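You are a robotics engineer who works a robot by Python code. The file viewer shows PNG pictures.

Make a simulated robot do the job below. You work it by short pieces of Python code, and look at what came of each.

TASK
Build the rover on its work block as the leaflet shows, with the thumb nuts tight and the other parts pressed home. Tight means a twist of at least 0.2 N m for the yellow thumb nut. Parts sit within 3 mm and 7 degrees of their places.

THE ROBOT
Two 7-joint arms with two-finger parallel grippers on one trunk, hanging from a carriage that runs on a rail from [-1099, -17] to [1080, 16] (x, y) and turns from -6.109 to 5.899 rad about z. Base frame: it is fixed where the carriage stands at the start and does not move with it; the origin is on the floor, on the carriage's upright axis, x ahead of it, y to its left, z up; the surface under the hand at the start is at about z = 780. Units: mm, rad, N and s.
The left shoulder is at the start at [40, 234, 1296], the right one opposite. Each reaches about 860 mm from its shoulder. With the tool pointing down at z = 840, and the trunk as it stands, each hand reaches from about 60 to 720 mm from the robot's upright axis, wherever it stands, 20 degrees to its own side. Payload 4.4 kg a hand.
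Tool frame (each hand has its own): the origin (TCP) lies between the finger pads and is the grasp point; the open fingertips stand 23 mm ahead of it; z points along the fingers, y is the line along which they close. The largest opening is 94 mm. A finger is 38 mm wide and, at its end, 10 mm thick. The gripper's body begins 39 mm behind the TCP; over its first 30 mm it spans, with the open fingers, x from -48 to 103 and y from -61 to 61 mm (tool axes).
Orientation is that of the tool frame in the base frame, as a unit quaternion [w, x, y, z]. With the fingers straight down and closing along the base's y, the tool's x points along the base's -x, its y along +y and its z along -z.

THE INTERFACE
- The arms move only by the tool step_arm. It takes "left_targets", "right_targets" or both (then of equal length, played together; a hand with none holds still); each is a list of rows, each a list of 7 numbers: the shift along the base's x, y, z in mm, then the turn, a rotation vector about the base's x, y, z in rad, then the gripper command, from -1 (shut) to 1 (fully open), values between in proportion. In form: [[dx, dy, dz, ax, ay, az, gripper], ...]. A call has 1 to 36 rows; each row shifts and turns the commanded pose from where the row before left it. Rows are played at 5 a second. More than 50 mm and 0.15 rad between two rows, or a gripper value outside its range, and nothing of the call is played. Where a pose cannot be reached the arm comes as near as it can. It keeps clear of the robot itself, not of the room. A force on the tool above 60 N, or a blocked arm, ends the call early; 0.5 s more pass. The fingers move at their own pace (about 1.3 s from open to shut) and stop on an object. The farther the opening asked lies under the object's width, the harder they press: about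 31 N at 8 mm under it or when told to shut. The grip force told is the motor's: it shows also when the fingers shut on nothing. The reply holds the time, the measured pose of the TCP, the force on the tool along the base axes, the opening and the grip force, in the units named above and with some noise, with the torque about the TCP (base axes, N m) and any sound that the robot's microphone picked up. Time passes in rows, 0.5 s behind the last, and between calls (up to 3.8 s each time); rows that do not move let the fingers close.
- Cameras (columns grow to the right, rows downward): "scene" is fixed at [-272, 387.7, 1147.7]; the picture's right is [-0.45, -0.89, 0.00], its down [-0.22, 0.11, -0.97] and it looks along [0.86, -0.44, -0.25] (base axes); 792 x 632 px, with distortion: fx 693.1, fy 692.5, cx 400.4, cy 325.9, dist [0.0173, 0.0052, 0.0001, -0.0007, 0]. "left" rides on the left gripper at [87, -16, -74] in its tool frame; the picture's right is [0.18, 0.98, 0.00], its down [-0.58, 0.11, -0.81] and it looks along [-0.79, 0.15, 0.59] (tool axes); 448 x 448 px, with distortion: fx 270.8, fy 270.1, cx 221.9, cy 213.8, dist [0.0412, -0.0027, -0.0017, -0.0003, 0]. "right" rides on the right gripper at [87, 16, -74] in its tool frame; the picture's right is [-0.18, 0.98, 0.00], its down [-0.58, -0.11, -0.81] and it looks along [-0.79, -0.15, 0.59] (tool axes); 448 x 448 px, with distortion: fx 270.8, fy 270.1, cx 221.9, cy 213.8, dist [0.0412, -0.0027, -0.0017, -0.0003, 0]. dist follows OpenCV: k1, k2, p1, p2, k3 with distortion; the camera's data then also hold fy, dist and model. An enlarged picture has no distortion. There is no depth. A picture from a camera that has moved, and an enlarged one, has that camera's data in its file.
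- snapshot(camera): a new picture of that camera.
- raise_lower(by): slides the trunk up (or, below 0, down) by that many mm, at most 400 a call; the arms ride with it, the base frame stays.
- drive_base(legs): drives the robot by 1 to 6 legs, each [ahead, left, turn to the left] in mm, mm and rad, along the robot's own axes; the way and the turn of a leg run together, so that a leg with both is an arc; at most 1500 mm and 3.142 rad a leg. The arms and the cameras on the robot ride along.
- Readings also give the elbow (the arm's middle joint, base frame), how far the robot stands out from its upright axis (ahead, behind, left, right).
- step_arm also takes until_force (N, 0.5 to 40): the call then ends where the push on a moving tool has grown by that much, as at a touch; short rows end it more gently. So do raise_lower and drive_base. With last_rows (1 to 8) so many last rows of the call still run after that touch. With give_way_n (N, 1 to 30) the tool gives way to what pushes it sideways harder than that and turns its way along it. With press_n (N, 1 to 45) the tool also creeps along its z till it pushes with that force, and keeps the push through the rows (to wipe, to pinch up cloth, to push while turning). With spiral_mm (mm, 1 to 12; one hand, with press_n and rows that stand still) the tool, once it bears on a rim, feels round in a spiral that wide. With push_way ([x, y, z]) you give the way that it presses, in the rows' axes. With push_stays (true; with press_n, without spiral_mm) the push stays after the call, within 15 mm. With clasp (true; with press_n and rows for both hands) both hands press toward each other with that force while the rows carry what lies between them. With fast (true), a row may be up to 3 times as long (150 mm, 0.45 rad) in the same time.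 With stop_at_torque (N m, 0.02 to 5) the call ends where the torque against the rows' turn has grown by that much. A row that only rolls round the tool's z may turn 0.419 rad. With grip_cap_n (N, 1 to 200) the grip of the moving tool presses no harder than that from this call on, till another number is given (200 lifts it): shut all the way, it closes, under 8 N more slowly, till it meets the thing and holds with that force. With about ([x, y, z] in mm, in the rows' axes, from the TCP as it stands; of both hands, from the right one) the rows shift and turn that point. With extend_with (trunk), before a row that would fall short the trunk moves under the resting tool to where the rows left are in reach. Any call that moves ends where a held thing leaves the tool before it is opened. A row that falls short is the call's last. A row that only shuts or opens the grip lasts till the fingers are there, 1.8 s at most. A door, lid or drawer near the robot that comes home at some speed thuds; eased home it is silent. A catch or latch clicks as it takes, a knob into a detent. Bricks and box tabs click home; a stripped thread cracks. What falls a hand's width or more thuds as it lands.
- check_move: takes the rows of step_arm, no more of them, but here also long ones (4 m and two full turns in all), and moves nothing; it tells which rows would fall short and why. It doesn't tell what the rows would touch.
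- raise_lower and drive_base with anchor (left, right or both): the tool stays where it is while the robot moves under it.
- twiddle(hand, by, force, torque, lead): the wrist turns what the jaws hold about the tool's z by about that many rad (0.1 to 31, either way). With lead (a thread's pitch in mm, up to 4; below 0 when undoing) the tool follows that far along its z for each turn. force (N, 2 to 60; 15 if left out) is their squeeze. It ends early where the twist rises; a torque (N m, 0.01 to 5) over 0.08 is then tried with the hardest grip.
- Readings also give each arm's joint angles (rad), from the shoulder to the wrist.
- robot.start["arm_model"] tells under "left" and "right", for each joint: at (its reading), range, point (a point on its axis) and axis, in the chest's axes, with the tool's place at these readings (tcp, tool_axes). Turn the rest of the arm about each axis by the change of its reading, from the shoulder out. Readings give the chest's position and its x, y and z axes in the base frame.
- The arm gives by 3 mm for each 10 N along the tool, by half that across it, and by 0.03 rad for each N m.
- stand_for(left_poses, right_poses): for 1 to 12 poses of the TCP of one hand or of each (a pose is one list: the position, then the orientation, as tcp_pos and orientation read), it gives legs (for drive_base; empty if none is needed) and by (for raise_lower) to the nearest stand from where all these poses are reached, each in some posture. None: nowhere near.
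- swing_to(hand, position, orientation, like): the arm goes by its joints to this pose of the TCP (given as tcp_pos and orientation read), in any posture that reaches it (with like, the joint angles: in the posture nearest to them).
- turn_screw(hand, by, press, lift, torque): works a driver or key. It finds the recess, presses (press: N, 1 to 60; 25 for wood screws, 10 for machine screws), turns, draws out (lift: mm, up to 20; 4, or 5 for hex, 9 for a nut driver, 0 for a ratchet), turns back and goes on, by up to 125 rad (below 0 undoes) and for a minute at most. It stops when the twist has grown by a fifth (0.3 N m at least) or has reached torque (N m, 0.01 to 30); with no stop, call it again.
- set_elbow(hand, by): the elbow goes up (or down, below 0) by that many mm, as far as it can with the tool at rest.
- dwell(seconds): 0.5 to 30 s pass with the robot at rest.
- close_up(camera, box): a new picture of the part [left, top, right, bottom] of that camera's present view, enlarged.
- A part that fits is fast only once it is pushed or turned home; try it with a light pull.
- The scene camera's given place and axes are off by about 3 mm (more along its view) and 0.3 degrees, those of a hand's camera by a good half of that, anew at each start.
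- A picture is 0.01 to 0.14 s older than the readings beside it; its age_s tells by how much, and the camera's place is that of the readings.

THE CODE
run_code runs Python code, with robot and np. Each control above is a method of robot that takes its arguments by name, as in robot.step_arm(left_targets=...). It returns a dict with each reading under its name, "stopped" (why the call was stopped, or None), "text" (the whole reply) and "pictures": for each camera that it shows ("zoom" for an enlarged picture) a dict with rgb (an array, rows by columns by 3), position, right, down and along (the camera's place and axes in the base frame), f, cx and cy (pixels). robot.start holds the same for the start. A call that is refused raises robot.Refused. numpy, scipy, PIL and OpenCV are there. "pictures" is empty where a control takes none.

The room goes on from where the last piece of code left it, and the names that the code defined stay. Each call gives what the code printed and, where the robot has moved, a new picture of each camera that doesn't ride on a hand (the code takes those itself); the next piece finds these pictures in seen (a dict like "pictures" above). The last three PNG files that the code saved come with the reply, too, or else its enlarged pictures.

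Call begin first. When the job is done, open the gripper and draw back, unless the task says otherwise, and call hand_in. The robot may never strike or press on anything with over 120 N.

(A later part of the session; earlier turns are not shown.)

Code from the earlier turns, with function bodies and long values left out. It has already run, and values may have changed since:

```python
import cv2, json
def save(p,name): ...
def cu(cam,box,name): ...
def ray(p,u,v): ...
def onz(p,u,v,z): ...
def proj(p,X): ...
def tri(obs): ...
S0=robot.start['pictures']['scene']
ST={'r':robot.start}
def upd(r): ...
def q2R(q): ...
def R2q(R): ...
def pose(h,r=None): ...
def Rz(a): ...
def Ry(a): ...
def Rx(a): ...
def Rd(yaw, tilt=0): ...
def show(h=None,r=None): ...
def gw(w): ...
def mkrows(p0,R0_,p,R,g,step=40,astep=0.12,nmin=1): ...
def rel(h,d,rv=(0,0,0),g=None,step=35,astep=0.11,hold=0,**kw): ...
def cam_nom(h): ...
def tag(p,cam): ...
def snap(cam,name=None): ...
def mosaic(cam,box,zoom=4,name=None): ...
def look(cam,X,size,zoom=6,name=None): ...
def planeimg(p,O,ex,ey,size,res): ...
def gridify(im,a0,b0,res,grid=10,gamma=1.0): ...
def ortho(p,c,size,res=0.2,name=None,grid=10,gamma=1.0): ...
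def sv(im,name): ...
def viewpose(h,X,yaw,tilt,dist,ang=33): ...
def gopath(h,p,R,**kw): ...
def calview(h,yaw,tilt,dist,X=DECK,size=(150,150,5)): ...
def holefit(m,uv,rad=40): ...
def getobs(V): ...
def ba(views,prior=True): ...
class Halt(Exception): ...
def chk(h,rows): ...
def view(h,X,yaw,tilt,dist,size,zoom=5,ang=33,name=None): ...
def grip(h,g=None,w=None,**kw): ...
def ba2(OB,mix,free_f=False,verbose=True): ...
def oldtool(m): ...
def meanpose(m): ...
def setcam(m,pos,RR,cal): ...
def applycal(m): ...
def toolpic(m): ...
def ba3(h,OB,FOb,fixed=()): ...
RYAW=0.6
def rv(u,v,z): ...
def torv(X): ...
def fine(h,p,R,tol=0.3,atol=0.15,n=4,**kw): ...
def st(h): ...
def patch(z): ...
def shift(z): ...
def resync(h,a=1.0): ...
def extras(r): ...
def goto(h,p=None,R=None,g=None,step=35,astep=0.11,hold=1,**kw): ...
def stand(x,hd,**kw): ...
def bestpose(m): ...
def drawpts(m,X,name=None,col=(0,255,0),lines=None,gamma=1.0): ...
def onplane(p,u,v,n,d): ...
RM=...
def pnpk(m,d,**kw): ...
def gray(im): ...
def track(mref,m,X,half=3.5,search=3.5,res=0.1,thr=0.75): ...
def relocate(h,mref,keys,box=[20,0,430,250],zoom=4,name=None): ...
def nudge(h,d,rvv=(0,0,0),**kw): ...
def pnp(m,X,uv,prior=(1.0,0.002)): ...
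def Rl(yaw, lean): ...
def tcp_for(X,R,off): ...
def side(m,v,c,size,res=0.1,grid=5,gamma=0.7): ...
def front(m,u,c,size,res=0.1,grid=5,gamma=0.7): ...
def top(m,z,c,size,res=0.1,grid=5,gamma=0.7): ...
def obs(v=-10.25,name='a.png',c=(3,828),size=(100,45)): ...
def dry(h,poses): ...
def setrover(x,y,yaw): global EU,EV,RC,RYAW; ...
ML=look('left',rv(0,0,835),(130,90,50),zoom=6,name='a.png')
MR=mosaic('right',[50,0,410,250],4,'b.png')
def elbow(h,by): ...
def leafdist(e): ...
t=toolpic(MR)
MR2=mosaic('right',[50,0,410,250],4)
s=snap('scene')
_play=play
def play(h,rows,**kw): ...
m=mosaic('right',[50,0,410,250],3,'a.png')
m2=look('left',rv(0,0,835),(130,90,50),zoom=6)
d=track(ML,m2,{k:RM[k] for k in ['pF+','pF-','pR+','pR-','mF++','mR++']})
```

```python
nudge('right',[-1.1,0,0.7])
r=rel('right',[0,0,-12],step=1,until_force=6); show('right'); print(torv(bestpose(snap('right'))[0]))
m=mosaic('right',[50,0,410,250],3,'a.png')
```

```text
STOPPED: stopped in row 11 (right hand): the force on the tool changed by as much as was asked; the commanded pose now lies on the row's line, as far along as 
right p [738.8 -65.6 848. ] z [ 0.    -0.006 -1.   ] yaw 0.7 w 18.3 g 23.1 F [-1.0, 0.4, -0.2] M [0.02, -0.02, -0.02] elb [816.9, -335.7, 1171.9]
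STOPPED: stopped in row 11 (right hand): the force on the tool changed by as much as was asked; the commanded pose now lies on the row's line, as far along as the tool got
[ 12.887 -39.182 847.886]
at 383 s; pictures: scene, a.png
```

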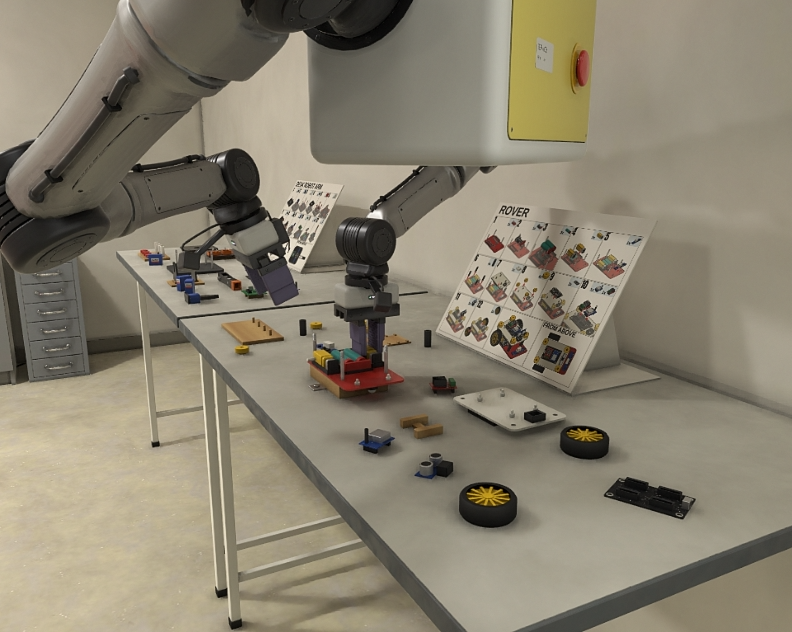

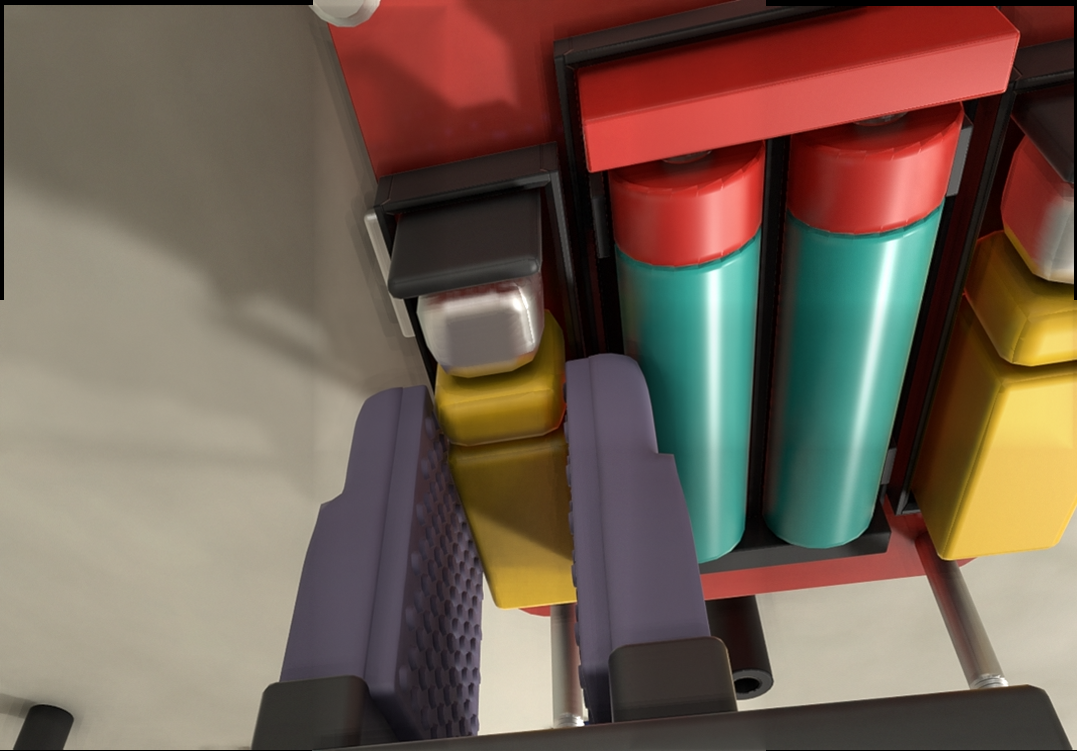

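```python
r=rel('right',[0,0,-7],step=0.7,until_force=18); show('right')
r=rel('right',[0,0,3.0],step=0.6,until_force=2.5); show('right')
r=rel('right',[0,0,-9],step=0.8,until_force=12); show('right')
rel('right',[0,0,0.6]); grip('right',w=22); rel('right',[0,0,16],step=5,hold=1); grip('right',g=-1)
goto('right',rv(12,-39,860),Rd(RYAW))
r=rel('right',[0,0,-16],step=1,until_force=20); show('right')
rel('right',[0,0,70],step=20); grip('right',g=1); goto('right',[790,-120,970],Rd(70)); show('right')
m2=look('left',rv(0,0,835),(130,110,50),zoom=6,name='b.png'); d=track(ML,m2,{k:RM[k] for k in ['pF+','pF-','pR+','pR-','mF++','mR++']}); pnpk(m2,d,prior=(2,0.002))
sv(np.vstack([side(m2,-46.2,(7.5,830),(90,30)),side(m2,27.8,(7.5,830),(90,30))]),'a.png')
```

```text
right p [738.9 -65.5 847.6] z [ 0.    -0.004 -1.   ] yaw 0.7 w 18.2 g 22.8 F [-1.4, -3.0, 17.2] M [0.03, 0.03, -0.05] elb [815.5, -336.0, 1172.3]
right p [738.9 -65.4 847.6] z [ 0.    -0.004 -1.   ] yaw 0.9 w 18.2 g 22.6 F [-0.1, -2.3, 8.0] M [-0.02, -0.02, -0.04] elb [816.0, -336.1, 1170.9]
STOPPED: stopped in row 6 (right hand): the force on the tool changed by as much as was asked; the commanded pose now lies on the row's line, as far along as t
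right p [739.6 -63.3 848.6] z [ 0.    -0.004 -1.   ] yaw 0.9 w 17.9 g 23.3 F [0.4, -2.8, 0.8] M [0.0, 0.01, -0.02] elb [818.3, -335.5, 1170.3]
STOPPED: stopped in row 6 (right hand): the force on the tool changed by as much as was asked; the commanded pose now lies on the row's line, as far along as the tool got
right width 22.1 grip 0.0 F [-0.7, -1.2, 2.1]
right width 0.1 grip 2.3 F [-0.6, -0.2, 0.0]
STOPPED: stopped in row 12 (right hand): the force on the tool changed by as much as was asked; the commanded pose now lies on the row's line, as far along as 
right p [736.8 -64.6 854.7] z [-0.     0.004 -1.   ] yaw 0.5 w 0.1 g 3.0 F [-0.8, -0.2, 1.1] M [0.01, -0.03, 0.01] elb [814.4, -341.0, 1174.9]
STOPPED: stopped in row 12 (right hand): the force on the tool changed by as much as was asked; the commanded pose now lies on the row's line, as far along as the tool got
right width 93.7 grip 0.0 F [0.9, 0.2, 0.5]
right p [ 791.4 -122.1  968.4] z [-0.    -0.003 -1.   ] yaw 70.0 w 93.7 g 0.1 F [-0.2, 0.7, 0.1] M [0.04, 0.03, -0.04] elb [773.6, -420.8, 1258.5]
pnp shift [ 0.17 -1.68 -0.66] [-0.01 -0.08 -0.09] res [0.1  0.07 0.1  0.06 0.05]
tool in rover [  5.75 118.25 958.4 ] rot [-90.93 -21.95   0.1 ] cmd [  4.76 119.54 958.7 ]
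at 403 s; pictures: scene, b.png, a.png
```

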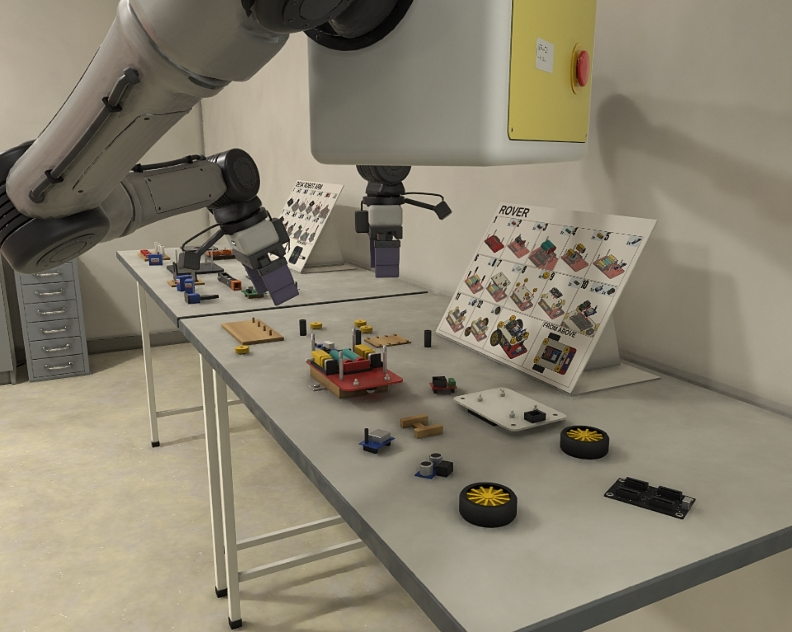

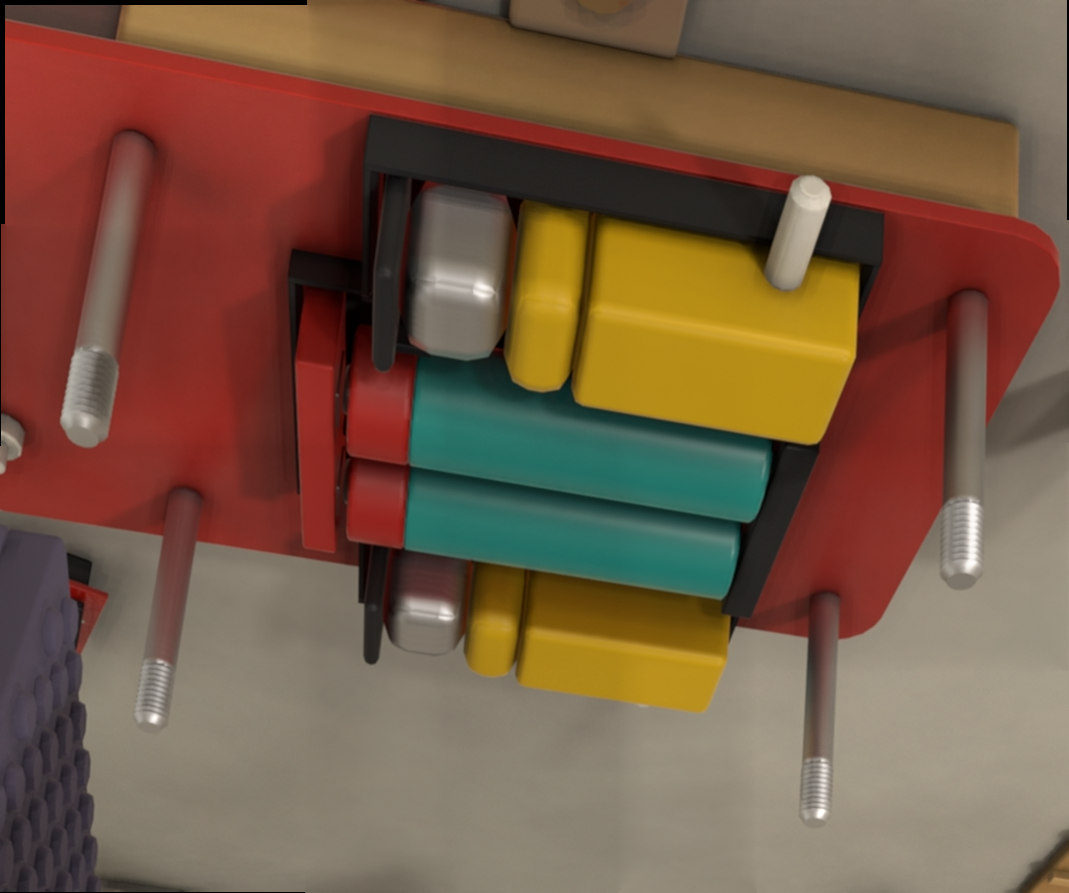

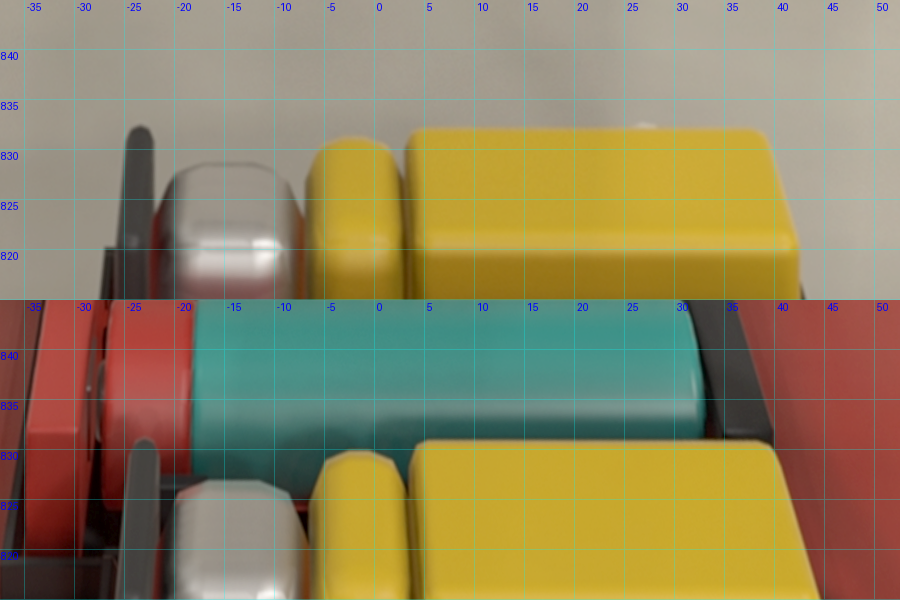

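```python
setrover(725.3,-24.0,0.7)
goto('left',[720,200,990],Rd(-90,-20))
LX=[927,-58,786]
goto('right',[880,-70,930],Rd(70))
L1=view('right',LX,90,15,190,(90,60,20),zoom=5,name='a.png')
L2=view('right',LX,10,0,190,(90,60,20),zoom=5,name='b.png')
ortho(L1,[927,-58,782],(100,70),0.1,'c.png',gamma=0.8,grid=5);
```

```text
right p [927.9 -49.9 873.9] z [ 0.007 -0.257 -0.966] yaw 90.1 w 93.7 g 0.2 F [0.5, 0.3, 0.4] M [0.01, -0.02, 0.0] elb [853.0, -272.8, 1205.5]
right p [911.4 -61.  871.3] z [-0.002  0.002 -1.   ] yaw 10.3 w 93.7 g 0.0 F [-0.3, 0.0, 1.1] M [-0.03, 0.03, 0.01] elb [832.7, -330.5, 1197.5]
at 411 s; pictures: scene, a.png, b.png, c.png
```

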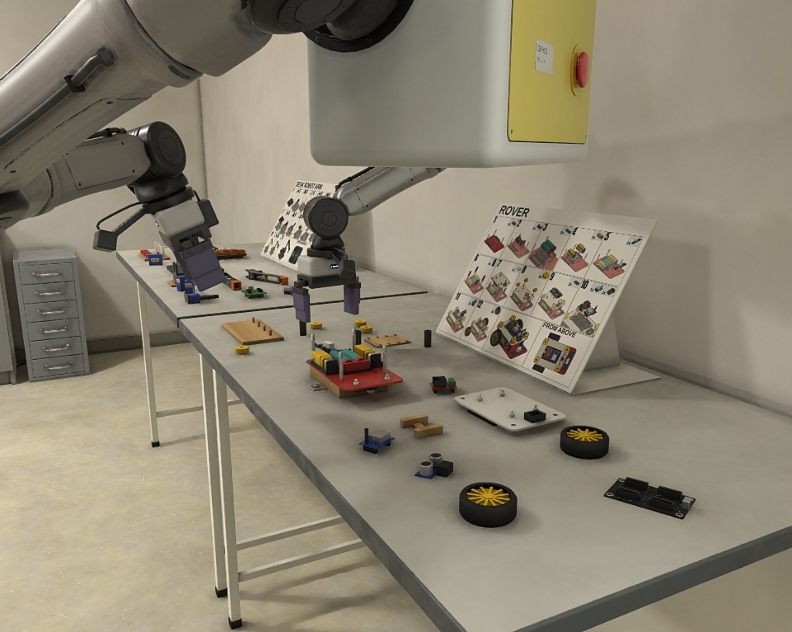

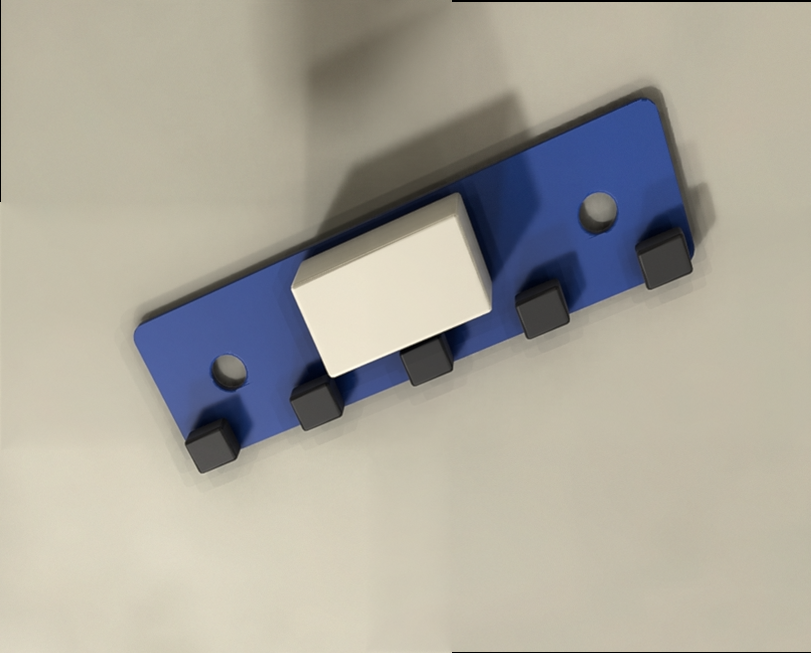

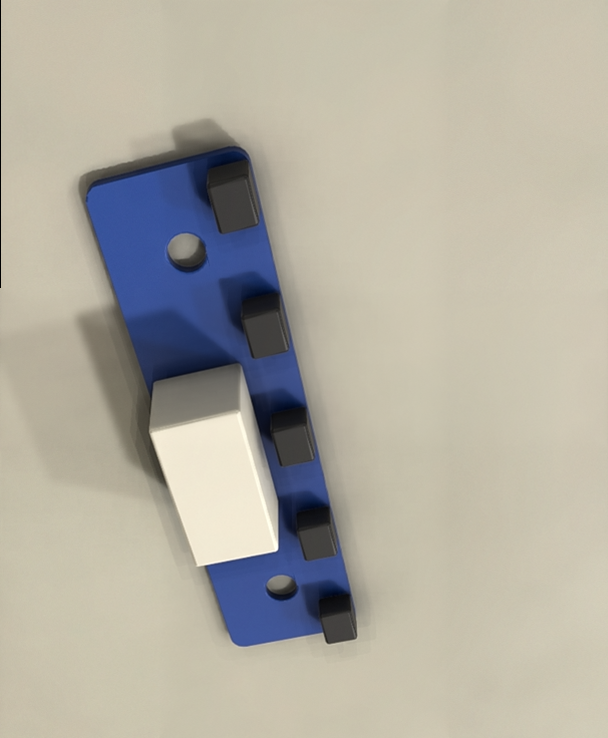

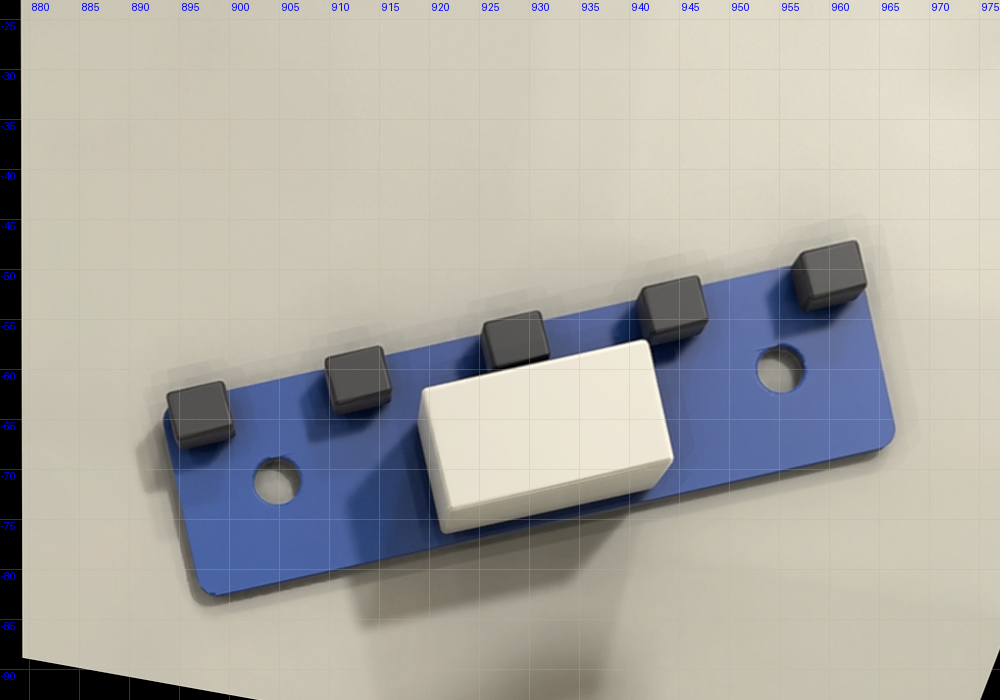

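```python
for n,o in dict(c1=[(L1,457,212),(L2,150,432)],c2=[(L1,492,310),(L2,240,411)],c3=[(L1,331,377),(L2,278,550)],c4=[(L1,291,289),(L2,197,565)],s=[(L1,649,290),(L2,259,226)],h1=[(L1,598,213),(L2,186,252)],h2=[(L1,229,372),(L2,281,587)]).items():
    print(n,*tri(o))
pf=cu('scene',[335,355,411,415],'a.png')
```

```text
c1 [921.105 -76.708 794.361] [0.04, 0.04]
c2 [918.602 -65.332 794.076] [0.05, 0.05]
c3 [939.573 -60.736 793.843] [0.11, 0.11]
c4 [942.109 -71.793 793.686] [0.21, 0.21]
s [899.461 -62.648 787.471] [0.09, 0.09]
h1 [904.632 -71.435 782.933] [0.17, 0.17]
h2 [954.738 -60.296 782.774] [0.15, 0.15]
at 411 s; pictures: a.png
```

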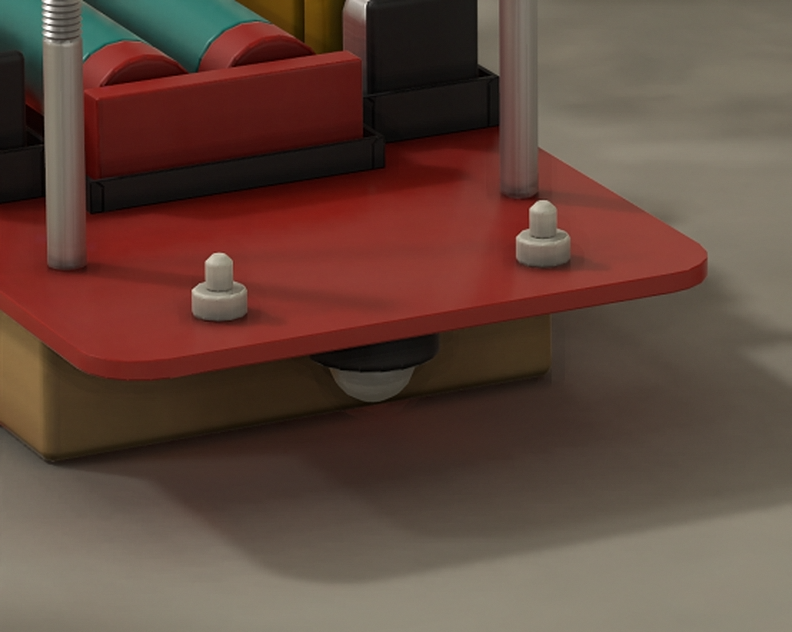

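```python
LC=np.array([930.4,-68.6]); R=Rd(12.45); grip('right',w=24)
goto('right',[*LC,830],R); goto('right',[*LC,811.2],R,step=4,until_force=4); show('right')
r=grip('right',g=-1,grip_cap_n=25); pg=bestpose(snap('right'))[0]; print(pg); assert 9<r['right_width']<13
rel('right',[0,0,25],step=8); goto('right',[900,-70,930],R)
mh=mosaic('right',[140,70,320,250],5,'a.png')
m=m2
for uv in [(118,38),(1019,123)]: print(torv(onz(m2,*uv,780.8)), torv(onz(m2,*uv,806.5)))
```

```text
right width 23.8 grip 0.1 F [-0.2, 0.6, -0.7]
right p [932.2 -69.  812.3] z [ 0.  0. -1.] yaw 12.3 w 23.8 g 0.1 F [-0.1, -0.2, 0.1] M [0.01, -0.01, 0.0] elb [832.9, -310.1, 1171.4]
right width 10.7 grip 24.2 F [-0.7, 0.4, -0.3]
[932.036 -67.885 812.753]
[-66.1    23.395 780.8  ] [-59.206  47.557 806.5  ]
[ 64.527  38.98  780.8  ] [ 55.674  61.263 806.5  ]
at 420 s; pictures: scene, a.png
```

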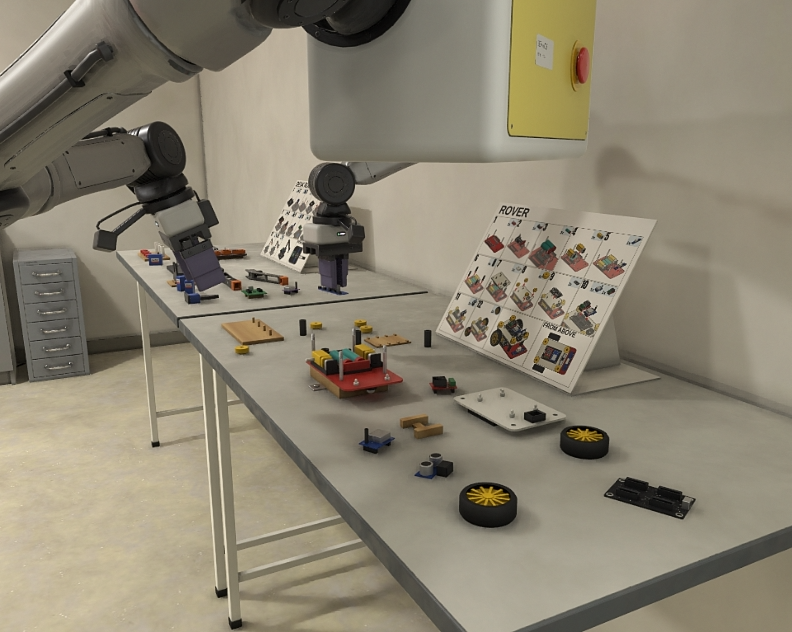

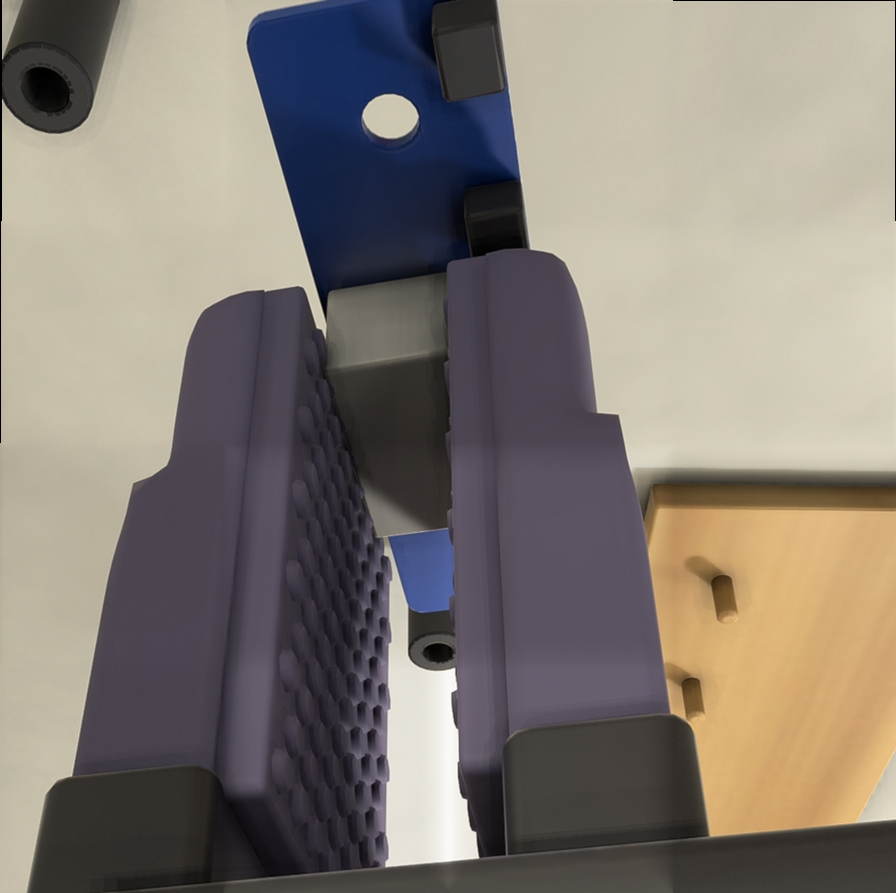

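```python
t=toolpic(mh)
for z in (29.3,30.3,31.3): print(z,onplane(t,391,121,[0,0,1],z).round(2),onplane(t,430,611,[0,0,1],z).round(2),onplane(t,388,282,[0,0,1],z).round(2))
offL=np.array([1.8,2.85,32.0])
goto('right',[780,-70,930],Rd(60)); goto('right',[690,-40,905],Rd(90.7)); R=Rd(90+RYAW)
goto('right',tcp_for(rv(-88,0,868),R,offL),R); goto('right',tcp_for(rv(-88,0,822),R,offL),R,step=12); show('right')
MR=mosaic('right',[20,0,430,250],4,'a.png'); pf=cu('scene',[320,330,440,426],'b.png')
```

```text
29.3 [27.81  3.34 29.3 ] [-32.6   -4.28  29.3 ] [12.8   0.02 29.3 ]
30.3 [27.25  3.22 30.3 ] [-33.75  -4.48  30.3 ] [12.1  -0.14 30.3 ]
31.3 [26.68  3.1  31.3 ] [-34.9   -4.67  31.3 ] [11.39 -0.3  31.3 ]
right p [641.1 -23.8 854.6] z [ 0.001  0.004 -1.   ] yaw 90.8 w 10.7 g 24.0 F [-0.5, 0.3, -0.9] M [-0.02, 0.03, 0.0] elb [830.0, -266.1, 1128.9]
at 425 s; pictures: scene, a.png, b.png
```

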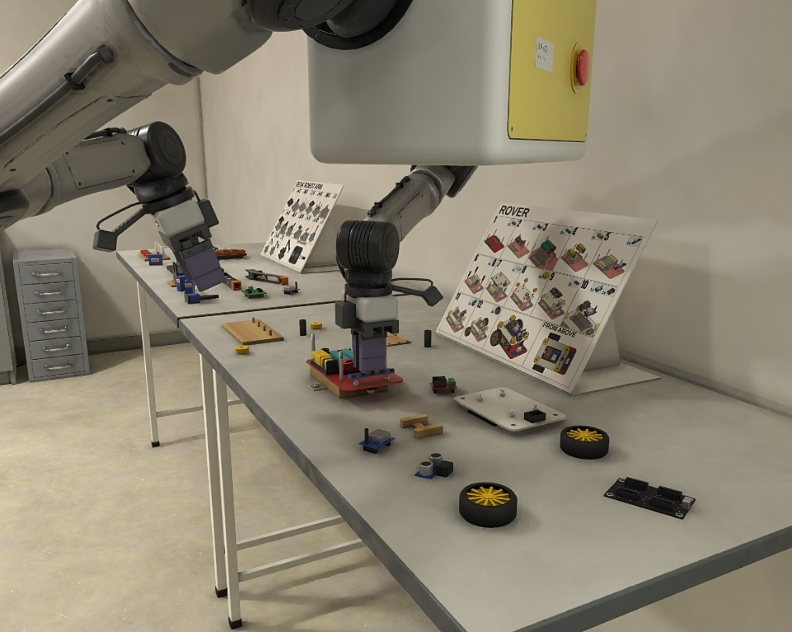

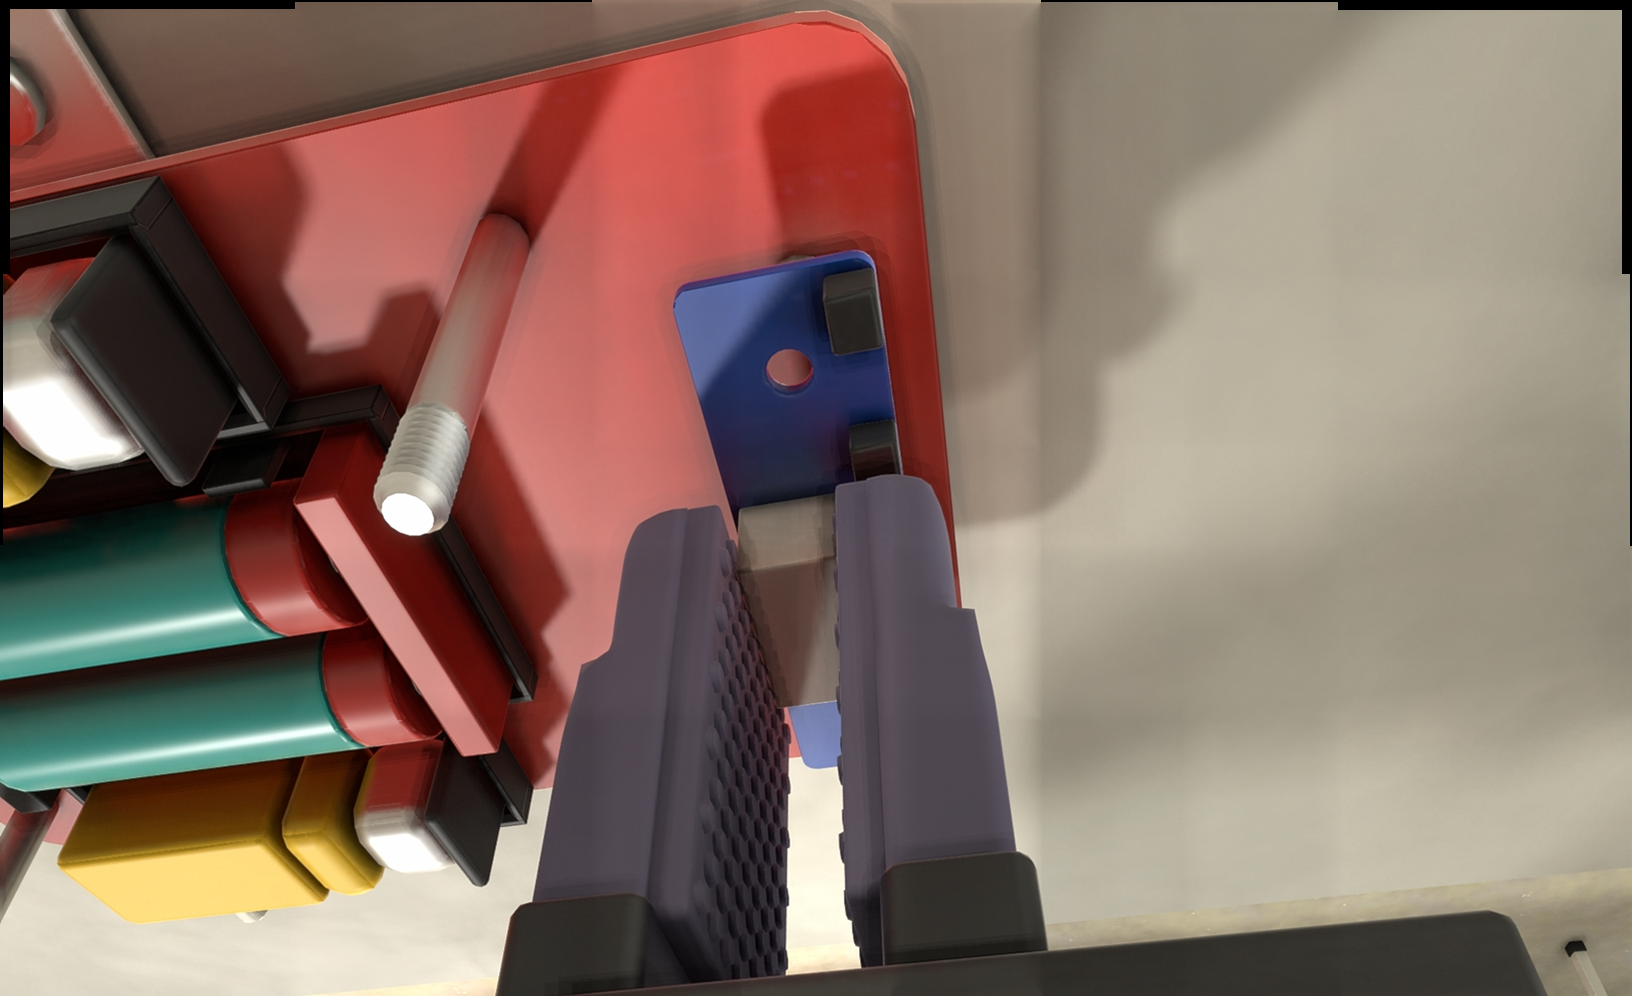

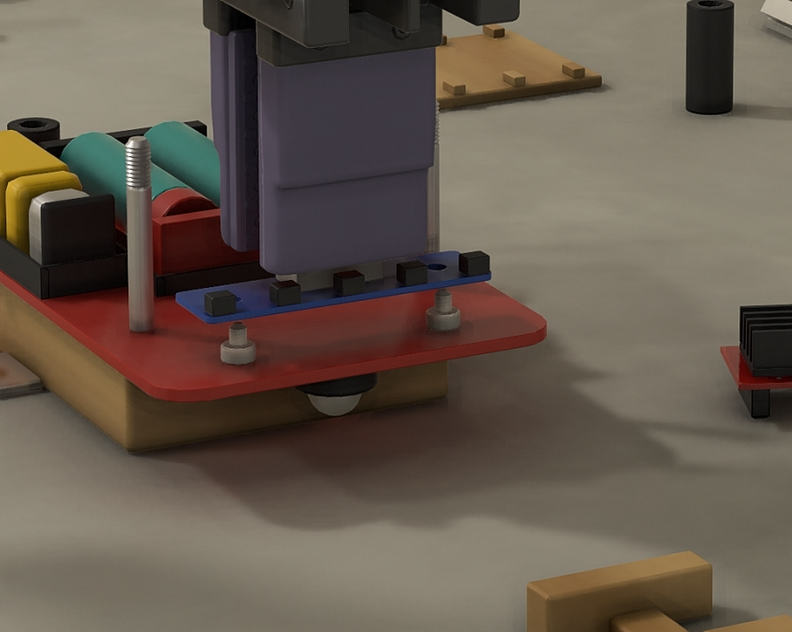

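```python
grip('left',g=-1)
RH=Rl(-179.3,15); print(RH[:,2])
tip=rv(24,36,831)
dry('left',[(np.array([760,120,950]),Rd(-140)),(tcp_for(tip+[0,0,50],RH,[0,0,23]),RH),(tcp_for(tip,RH,[0,0,23]),RH)])
goto('left',[765,130,950],Rd(-140)); goto('left',tcp_for(tip+[0,10,50],RH,[0,0,23]),RH); goto('left',tcp_for(tip+[0,0,8],RH,[0,0,23]),RH,step=12); show('left')
pf=cu('scene',[290,300,440,420],'b.png')
```

```text
left width 0.4 grip 0.0 F [-1.4, -0.4, 0.6]
[ 0.003 -0.259 -0.966]
7 every row is in reach
left p [749.2  18.3 861.9] z [ 0.006 -0.26  -0.966] yaw -179.3 w 0.4 g 0.0 F [0.1, 0.6, -0.4] M [-0.02, 0.0, 0.02] elb [543.0, 302.1, 1093.9]
at 434 s; pictures: scene, b.png
```

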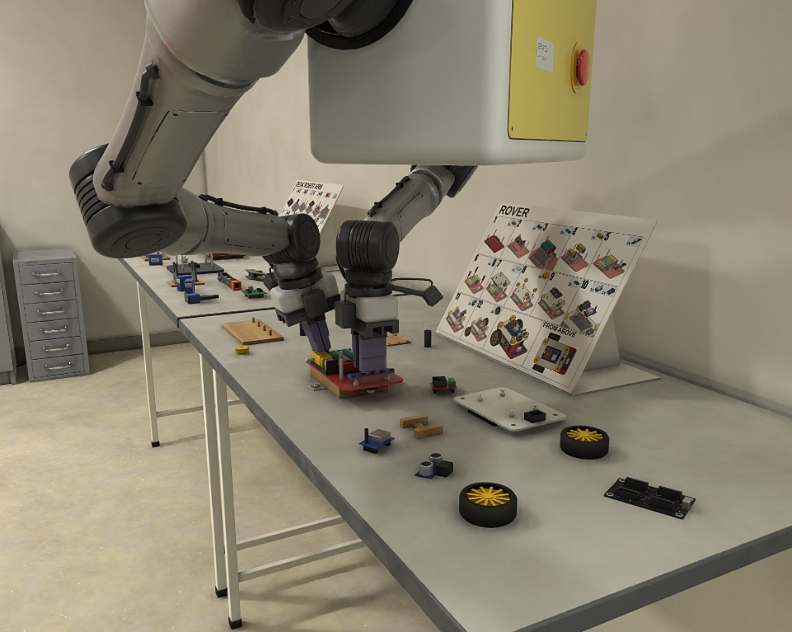

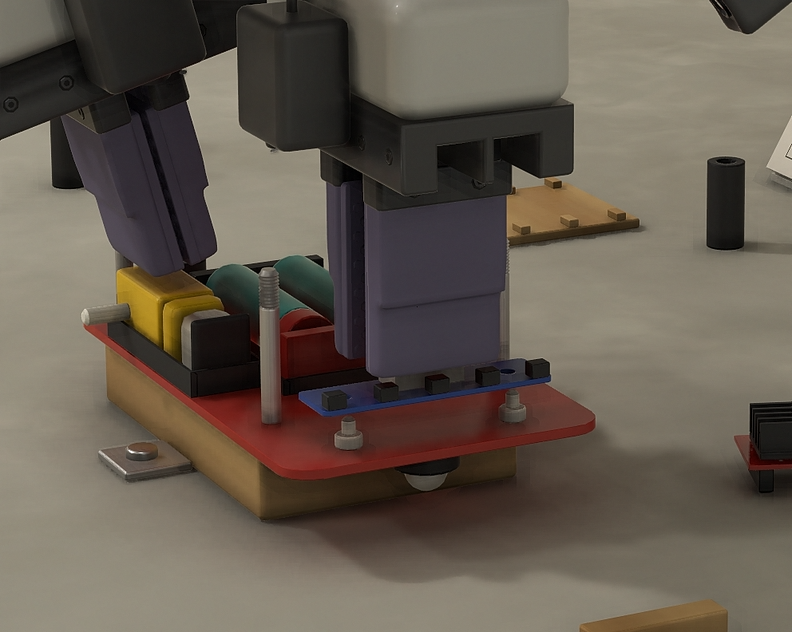

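```python
nudge('left',[0,-10,0])
r=rel('left',[0,0,-10],step=1.2,until_force=2.5); show('left')
r=play('left',[[0,0,0,0,0,0,-1]]*8,check=False,press_n=10,push_way=[0,0,-1],push_stays=True); show('left')
MR=mosaic('right',[20,0,430,250],4,'a.png')
```

```text
STOPPED: stopped in row 6 (left hand): the force on the tool changed by as much as was asked; the commanded pose now lies on the row's line, as far along as th
left p [748.6   8.7 856. ] z [ 0.006 -0.26  -0.966] yaw -179.3 w 0.4 g 0.1 F [0.3, -0.1, -0.2] M [0.01, 0.01, 0.0] elb [540.7, 292.9, 1092.4]
STOPPED: stopped in row 6 (left hand): the force on the tool changed by as much as was asked; the commanded pose now lies on the row's line, as far along as the tool got
  >> ['left_still pressing with: 10']
left p [748.7   8.8 855.8] z [ 0.004 -0.26  -0.966] yaw -179.3 w 0.2 g 0.0 F [-3.0, 1.7, 9.6] M [0.07, 0.08, 0.0] elb [539.8, 291.6, 1091.2]
at 438 s; pictures: scene, a.png
```

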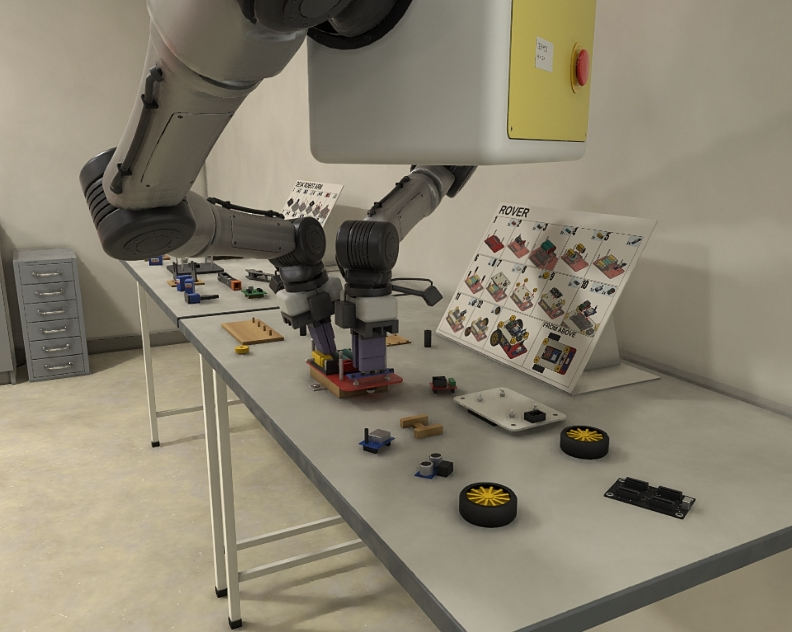

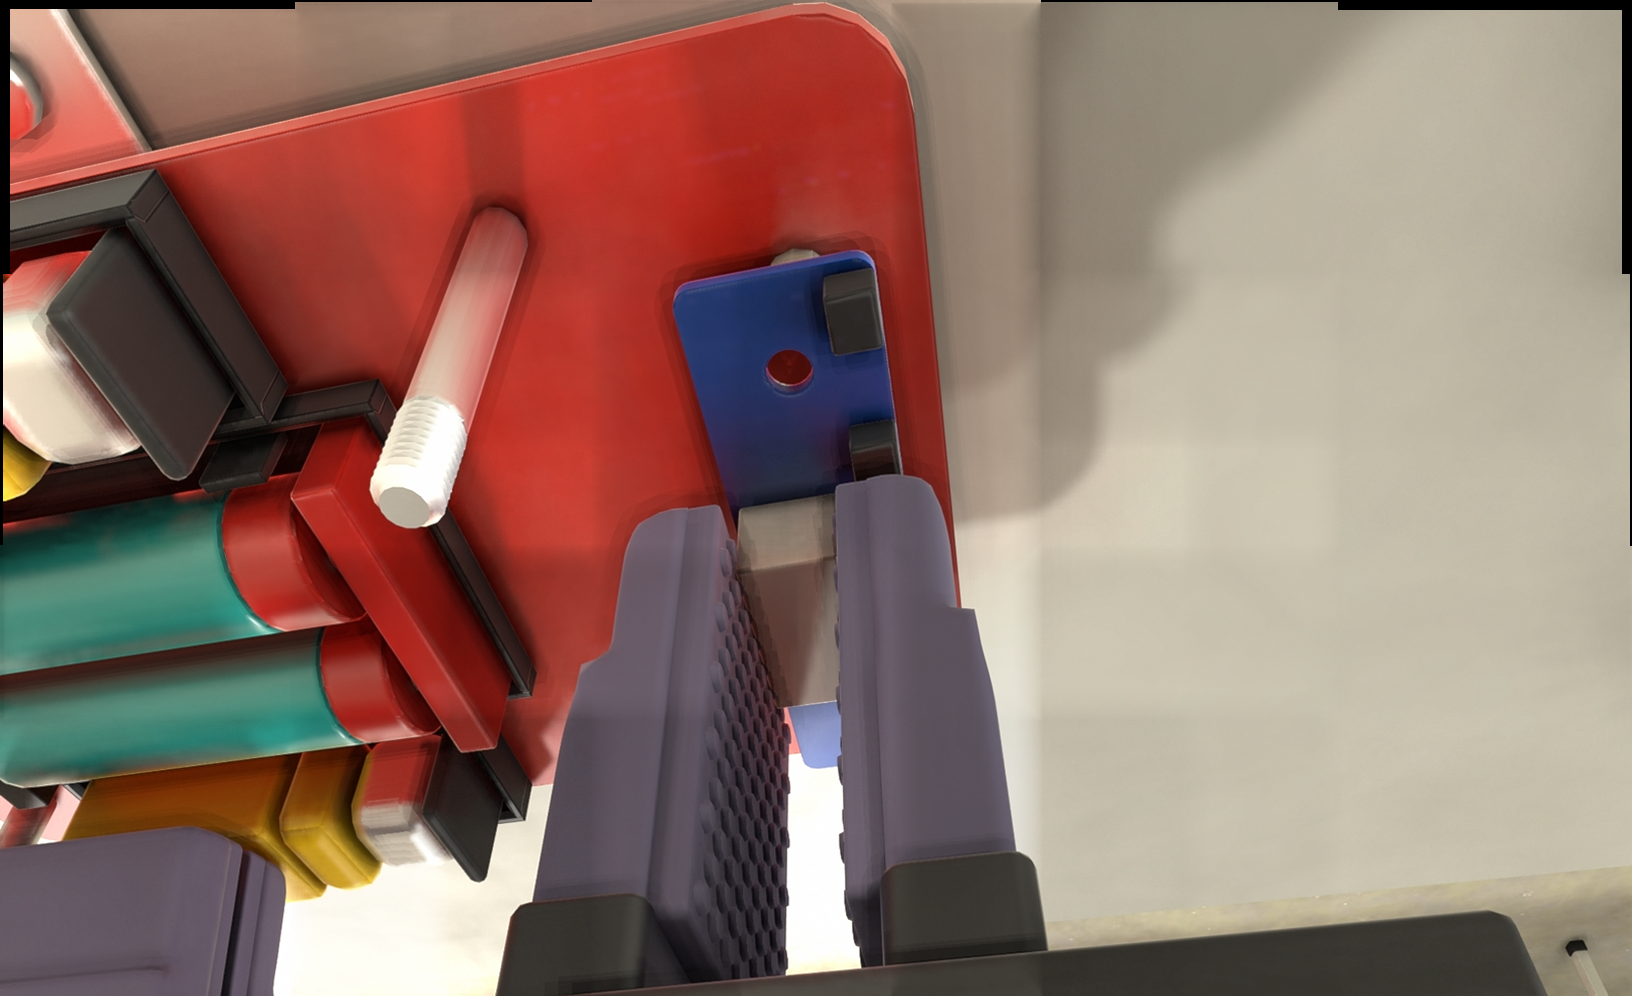

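```python
p,R=pnpk(MR,{'pF-':(406,507),'mF--':(125,206),'mF-+':(262,425),'midF-':(372,406),'midF+':(529,697),'mF++':(525,822)},prior=(2,0.002))
h1=torv(p+R@[27.25,3.22,30.3]); h2=torv(p+R@[-24.25,3.1,30.3]); print(h1,h2)
print('peg base seen at',torv(onz(MR,797,249,810)))
e=np.array([-88,0,0])-(h1+h2)/2*[1,1,0]; print(e)
```

```text
pnp shift [0.34 1.2  1.37] [-0.01  0.02  0.03] res [0.07 0.03 0.7  0.62 0.35 0.1 ]
tool in rover [-83.43   2.98 854.68] rot [90.11 -0.19  0.03] cmd [-84.86   1.63 854.18]
[-86.607 -24.173 824.286] [-86.588  27.327 824.46 ]
peg base seen at [-88.242 -29.246 810.   ]
[-1.402 -1.577  0.   ]
at 438 s; pictures: none, as the robot has not moved
```

```python
KK=['pF-','mF--','mF-+','midF-','midF+','mF++']
def servo(h,mref,keys,offs,target,box=[20,0,430,250],zoom=4,tol=0.35,n=3,dz=0,name=None):
    for i in range(n+1):
        m=mosaic(h,box,zoom,name); d=track(mref,m,{k:RM[k] for k in keys}); assert len(d)>=3,d
        p,R=pnpk(m,d,prior=(2,0.002)); c=torv(p+R@np.array(offs,float)); e=np.array([target[0]-c[0],target[1]-c[1],0]); print('at',c.round(2),'err',e.round(2))
        if np.linalg.norm(e)<tol or i==n: break
        nudge(h,e+[0,0,dz])
    return m,c
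nudge('right',[-1.4,-1.6,-3])
m,c=servo('right',MR,KK,[1.5,3.16,32.0],(-88,0),box=[20,0,260,230],tol=0.45,n=2)
r=rel('right',[0,0,-10],step=0.8,until_force=5); show()
m=mosaic('right',[120,0,300,200],4,'a.png'); pf=cu('scene',[320,330,440,426],'b.png')
```

```text
>> ['left_still pressing with: 10']
pnp shift [ 0.95 -0.43  0.58] [-0.01 -0.02  0.05] res [0.03 0.13 0.09 0.29 0.08 0.05]
tool in rover [-84.4    1.51 851.44] rot [90.13 -0.19 -0.03] cmd [-86.09   0.18 850.95]
at [-87.54   0.1  819.43] err [-0.46 -0.1   0.  ]
  >> ['left_still pressing with: 10']
pnp shift [0.99 0.25 0.51] [-0.01  0.02  0.04] res [0.08 0.16 0.07 0.23 0.05 0.01]
tool in rover [-85.21   2.3  851.28] rot [90.13 -0.15 -0.08] cmd [-86.44   0.73 850.93]
at [-88.32   0.88 819.28] err [ 0.32 -0.88  0.  ]
  >> ['left_still pressing with: 10']
pnp shift [1.1  0.85 0.52] [-0.04 -0.    0.07] res [0.03 0.21 0.1  0.48 0.06 0.06]
tool in rover [-85.05   0.26 851.27] rot [90.13 -0.18 -0.04] cmd [-86.1   -0.69 850.86]
at [-88.19  -1.15 819.26] err [0.19 1.15 0.  ]
  >> ['left_still pressing with: 10', 'heard: snap']
STOPPED: stopped in row 10 (right hand): the force on the tool changed by as much as was asked; the commanded pose now lies on the row's line, as far along as 
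left p [748.9   8.7 855.8] z [ 0.004 -0.26  -0.966] yaw -179.3 w 0.1 g 0.1 F [-1.3, 0.5, 9.4] M [0.02, 0.06, 0.05] elb [541.3, 290.0, 1090.2]
right p [639.8 -24.3 845.4] z [ 0.004  0.001 -1.   ] yaw 90.8 w 10.7 g 24.6 F [0.6, 2.7, -0.5] M [0.0, -0.02, -0.01] elb [827.2, -270.8, 1127.3]
STOPPED: stopped in row 10 (right hand): the force on the tool changed by as much as was asked; the commanded pose now lies on the row's line, as far along as the tool got
at 443 s; pictures: scene, a.png, b.png
```

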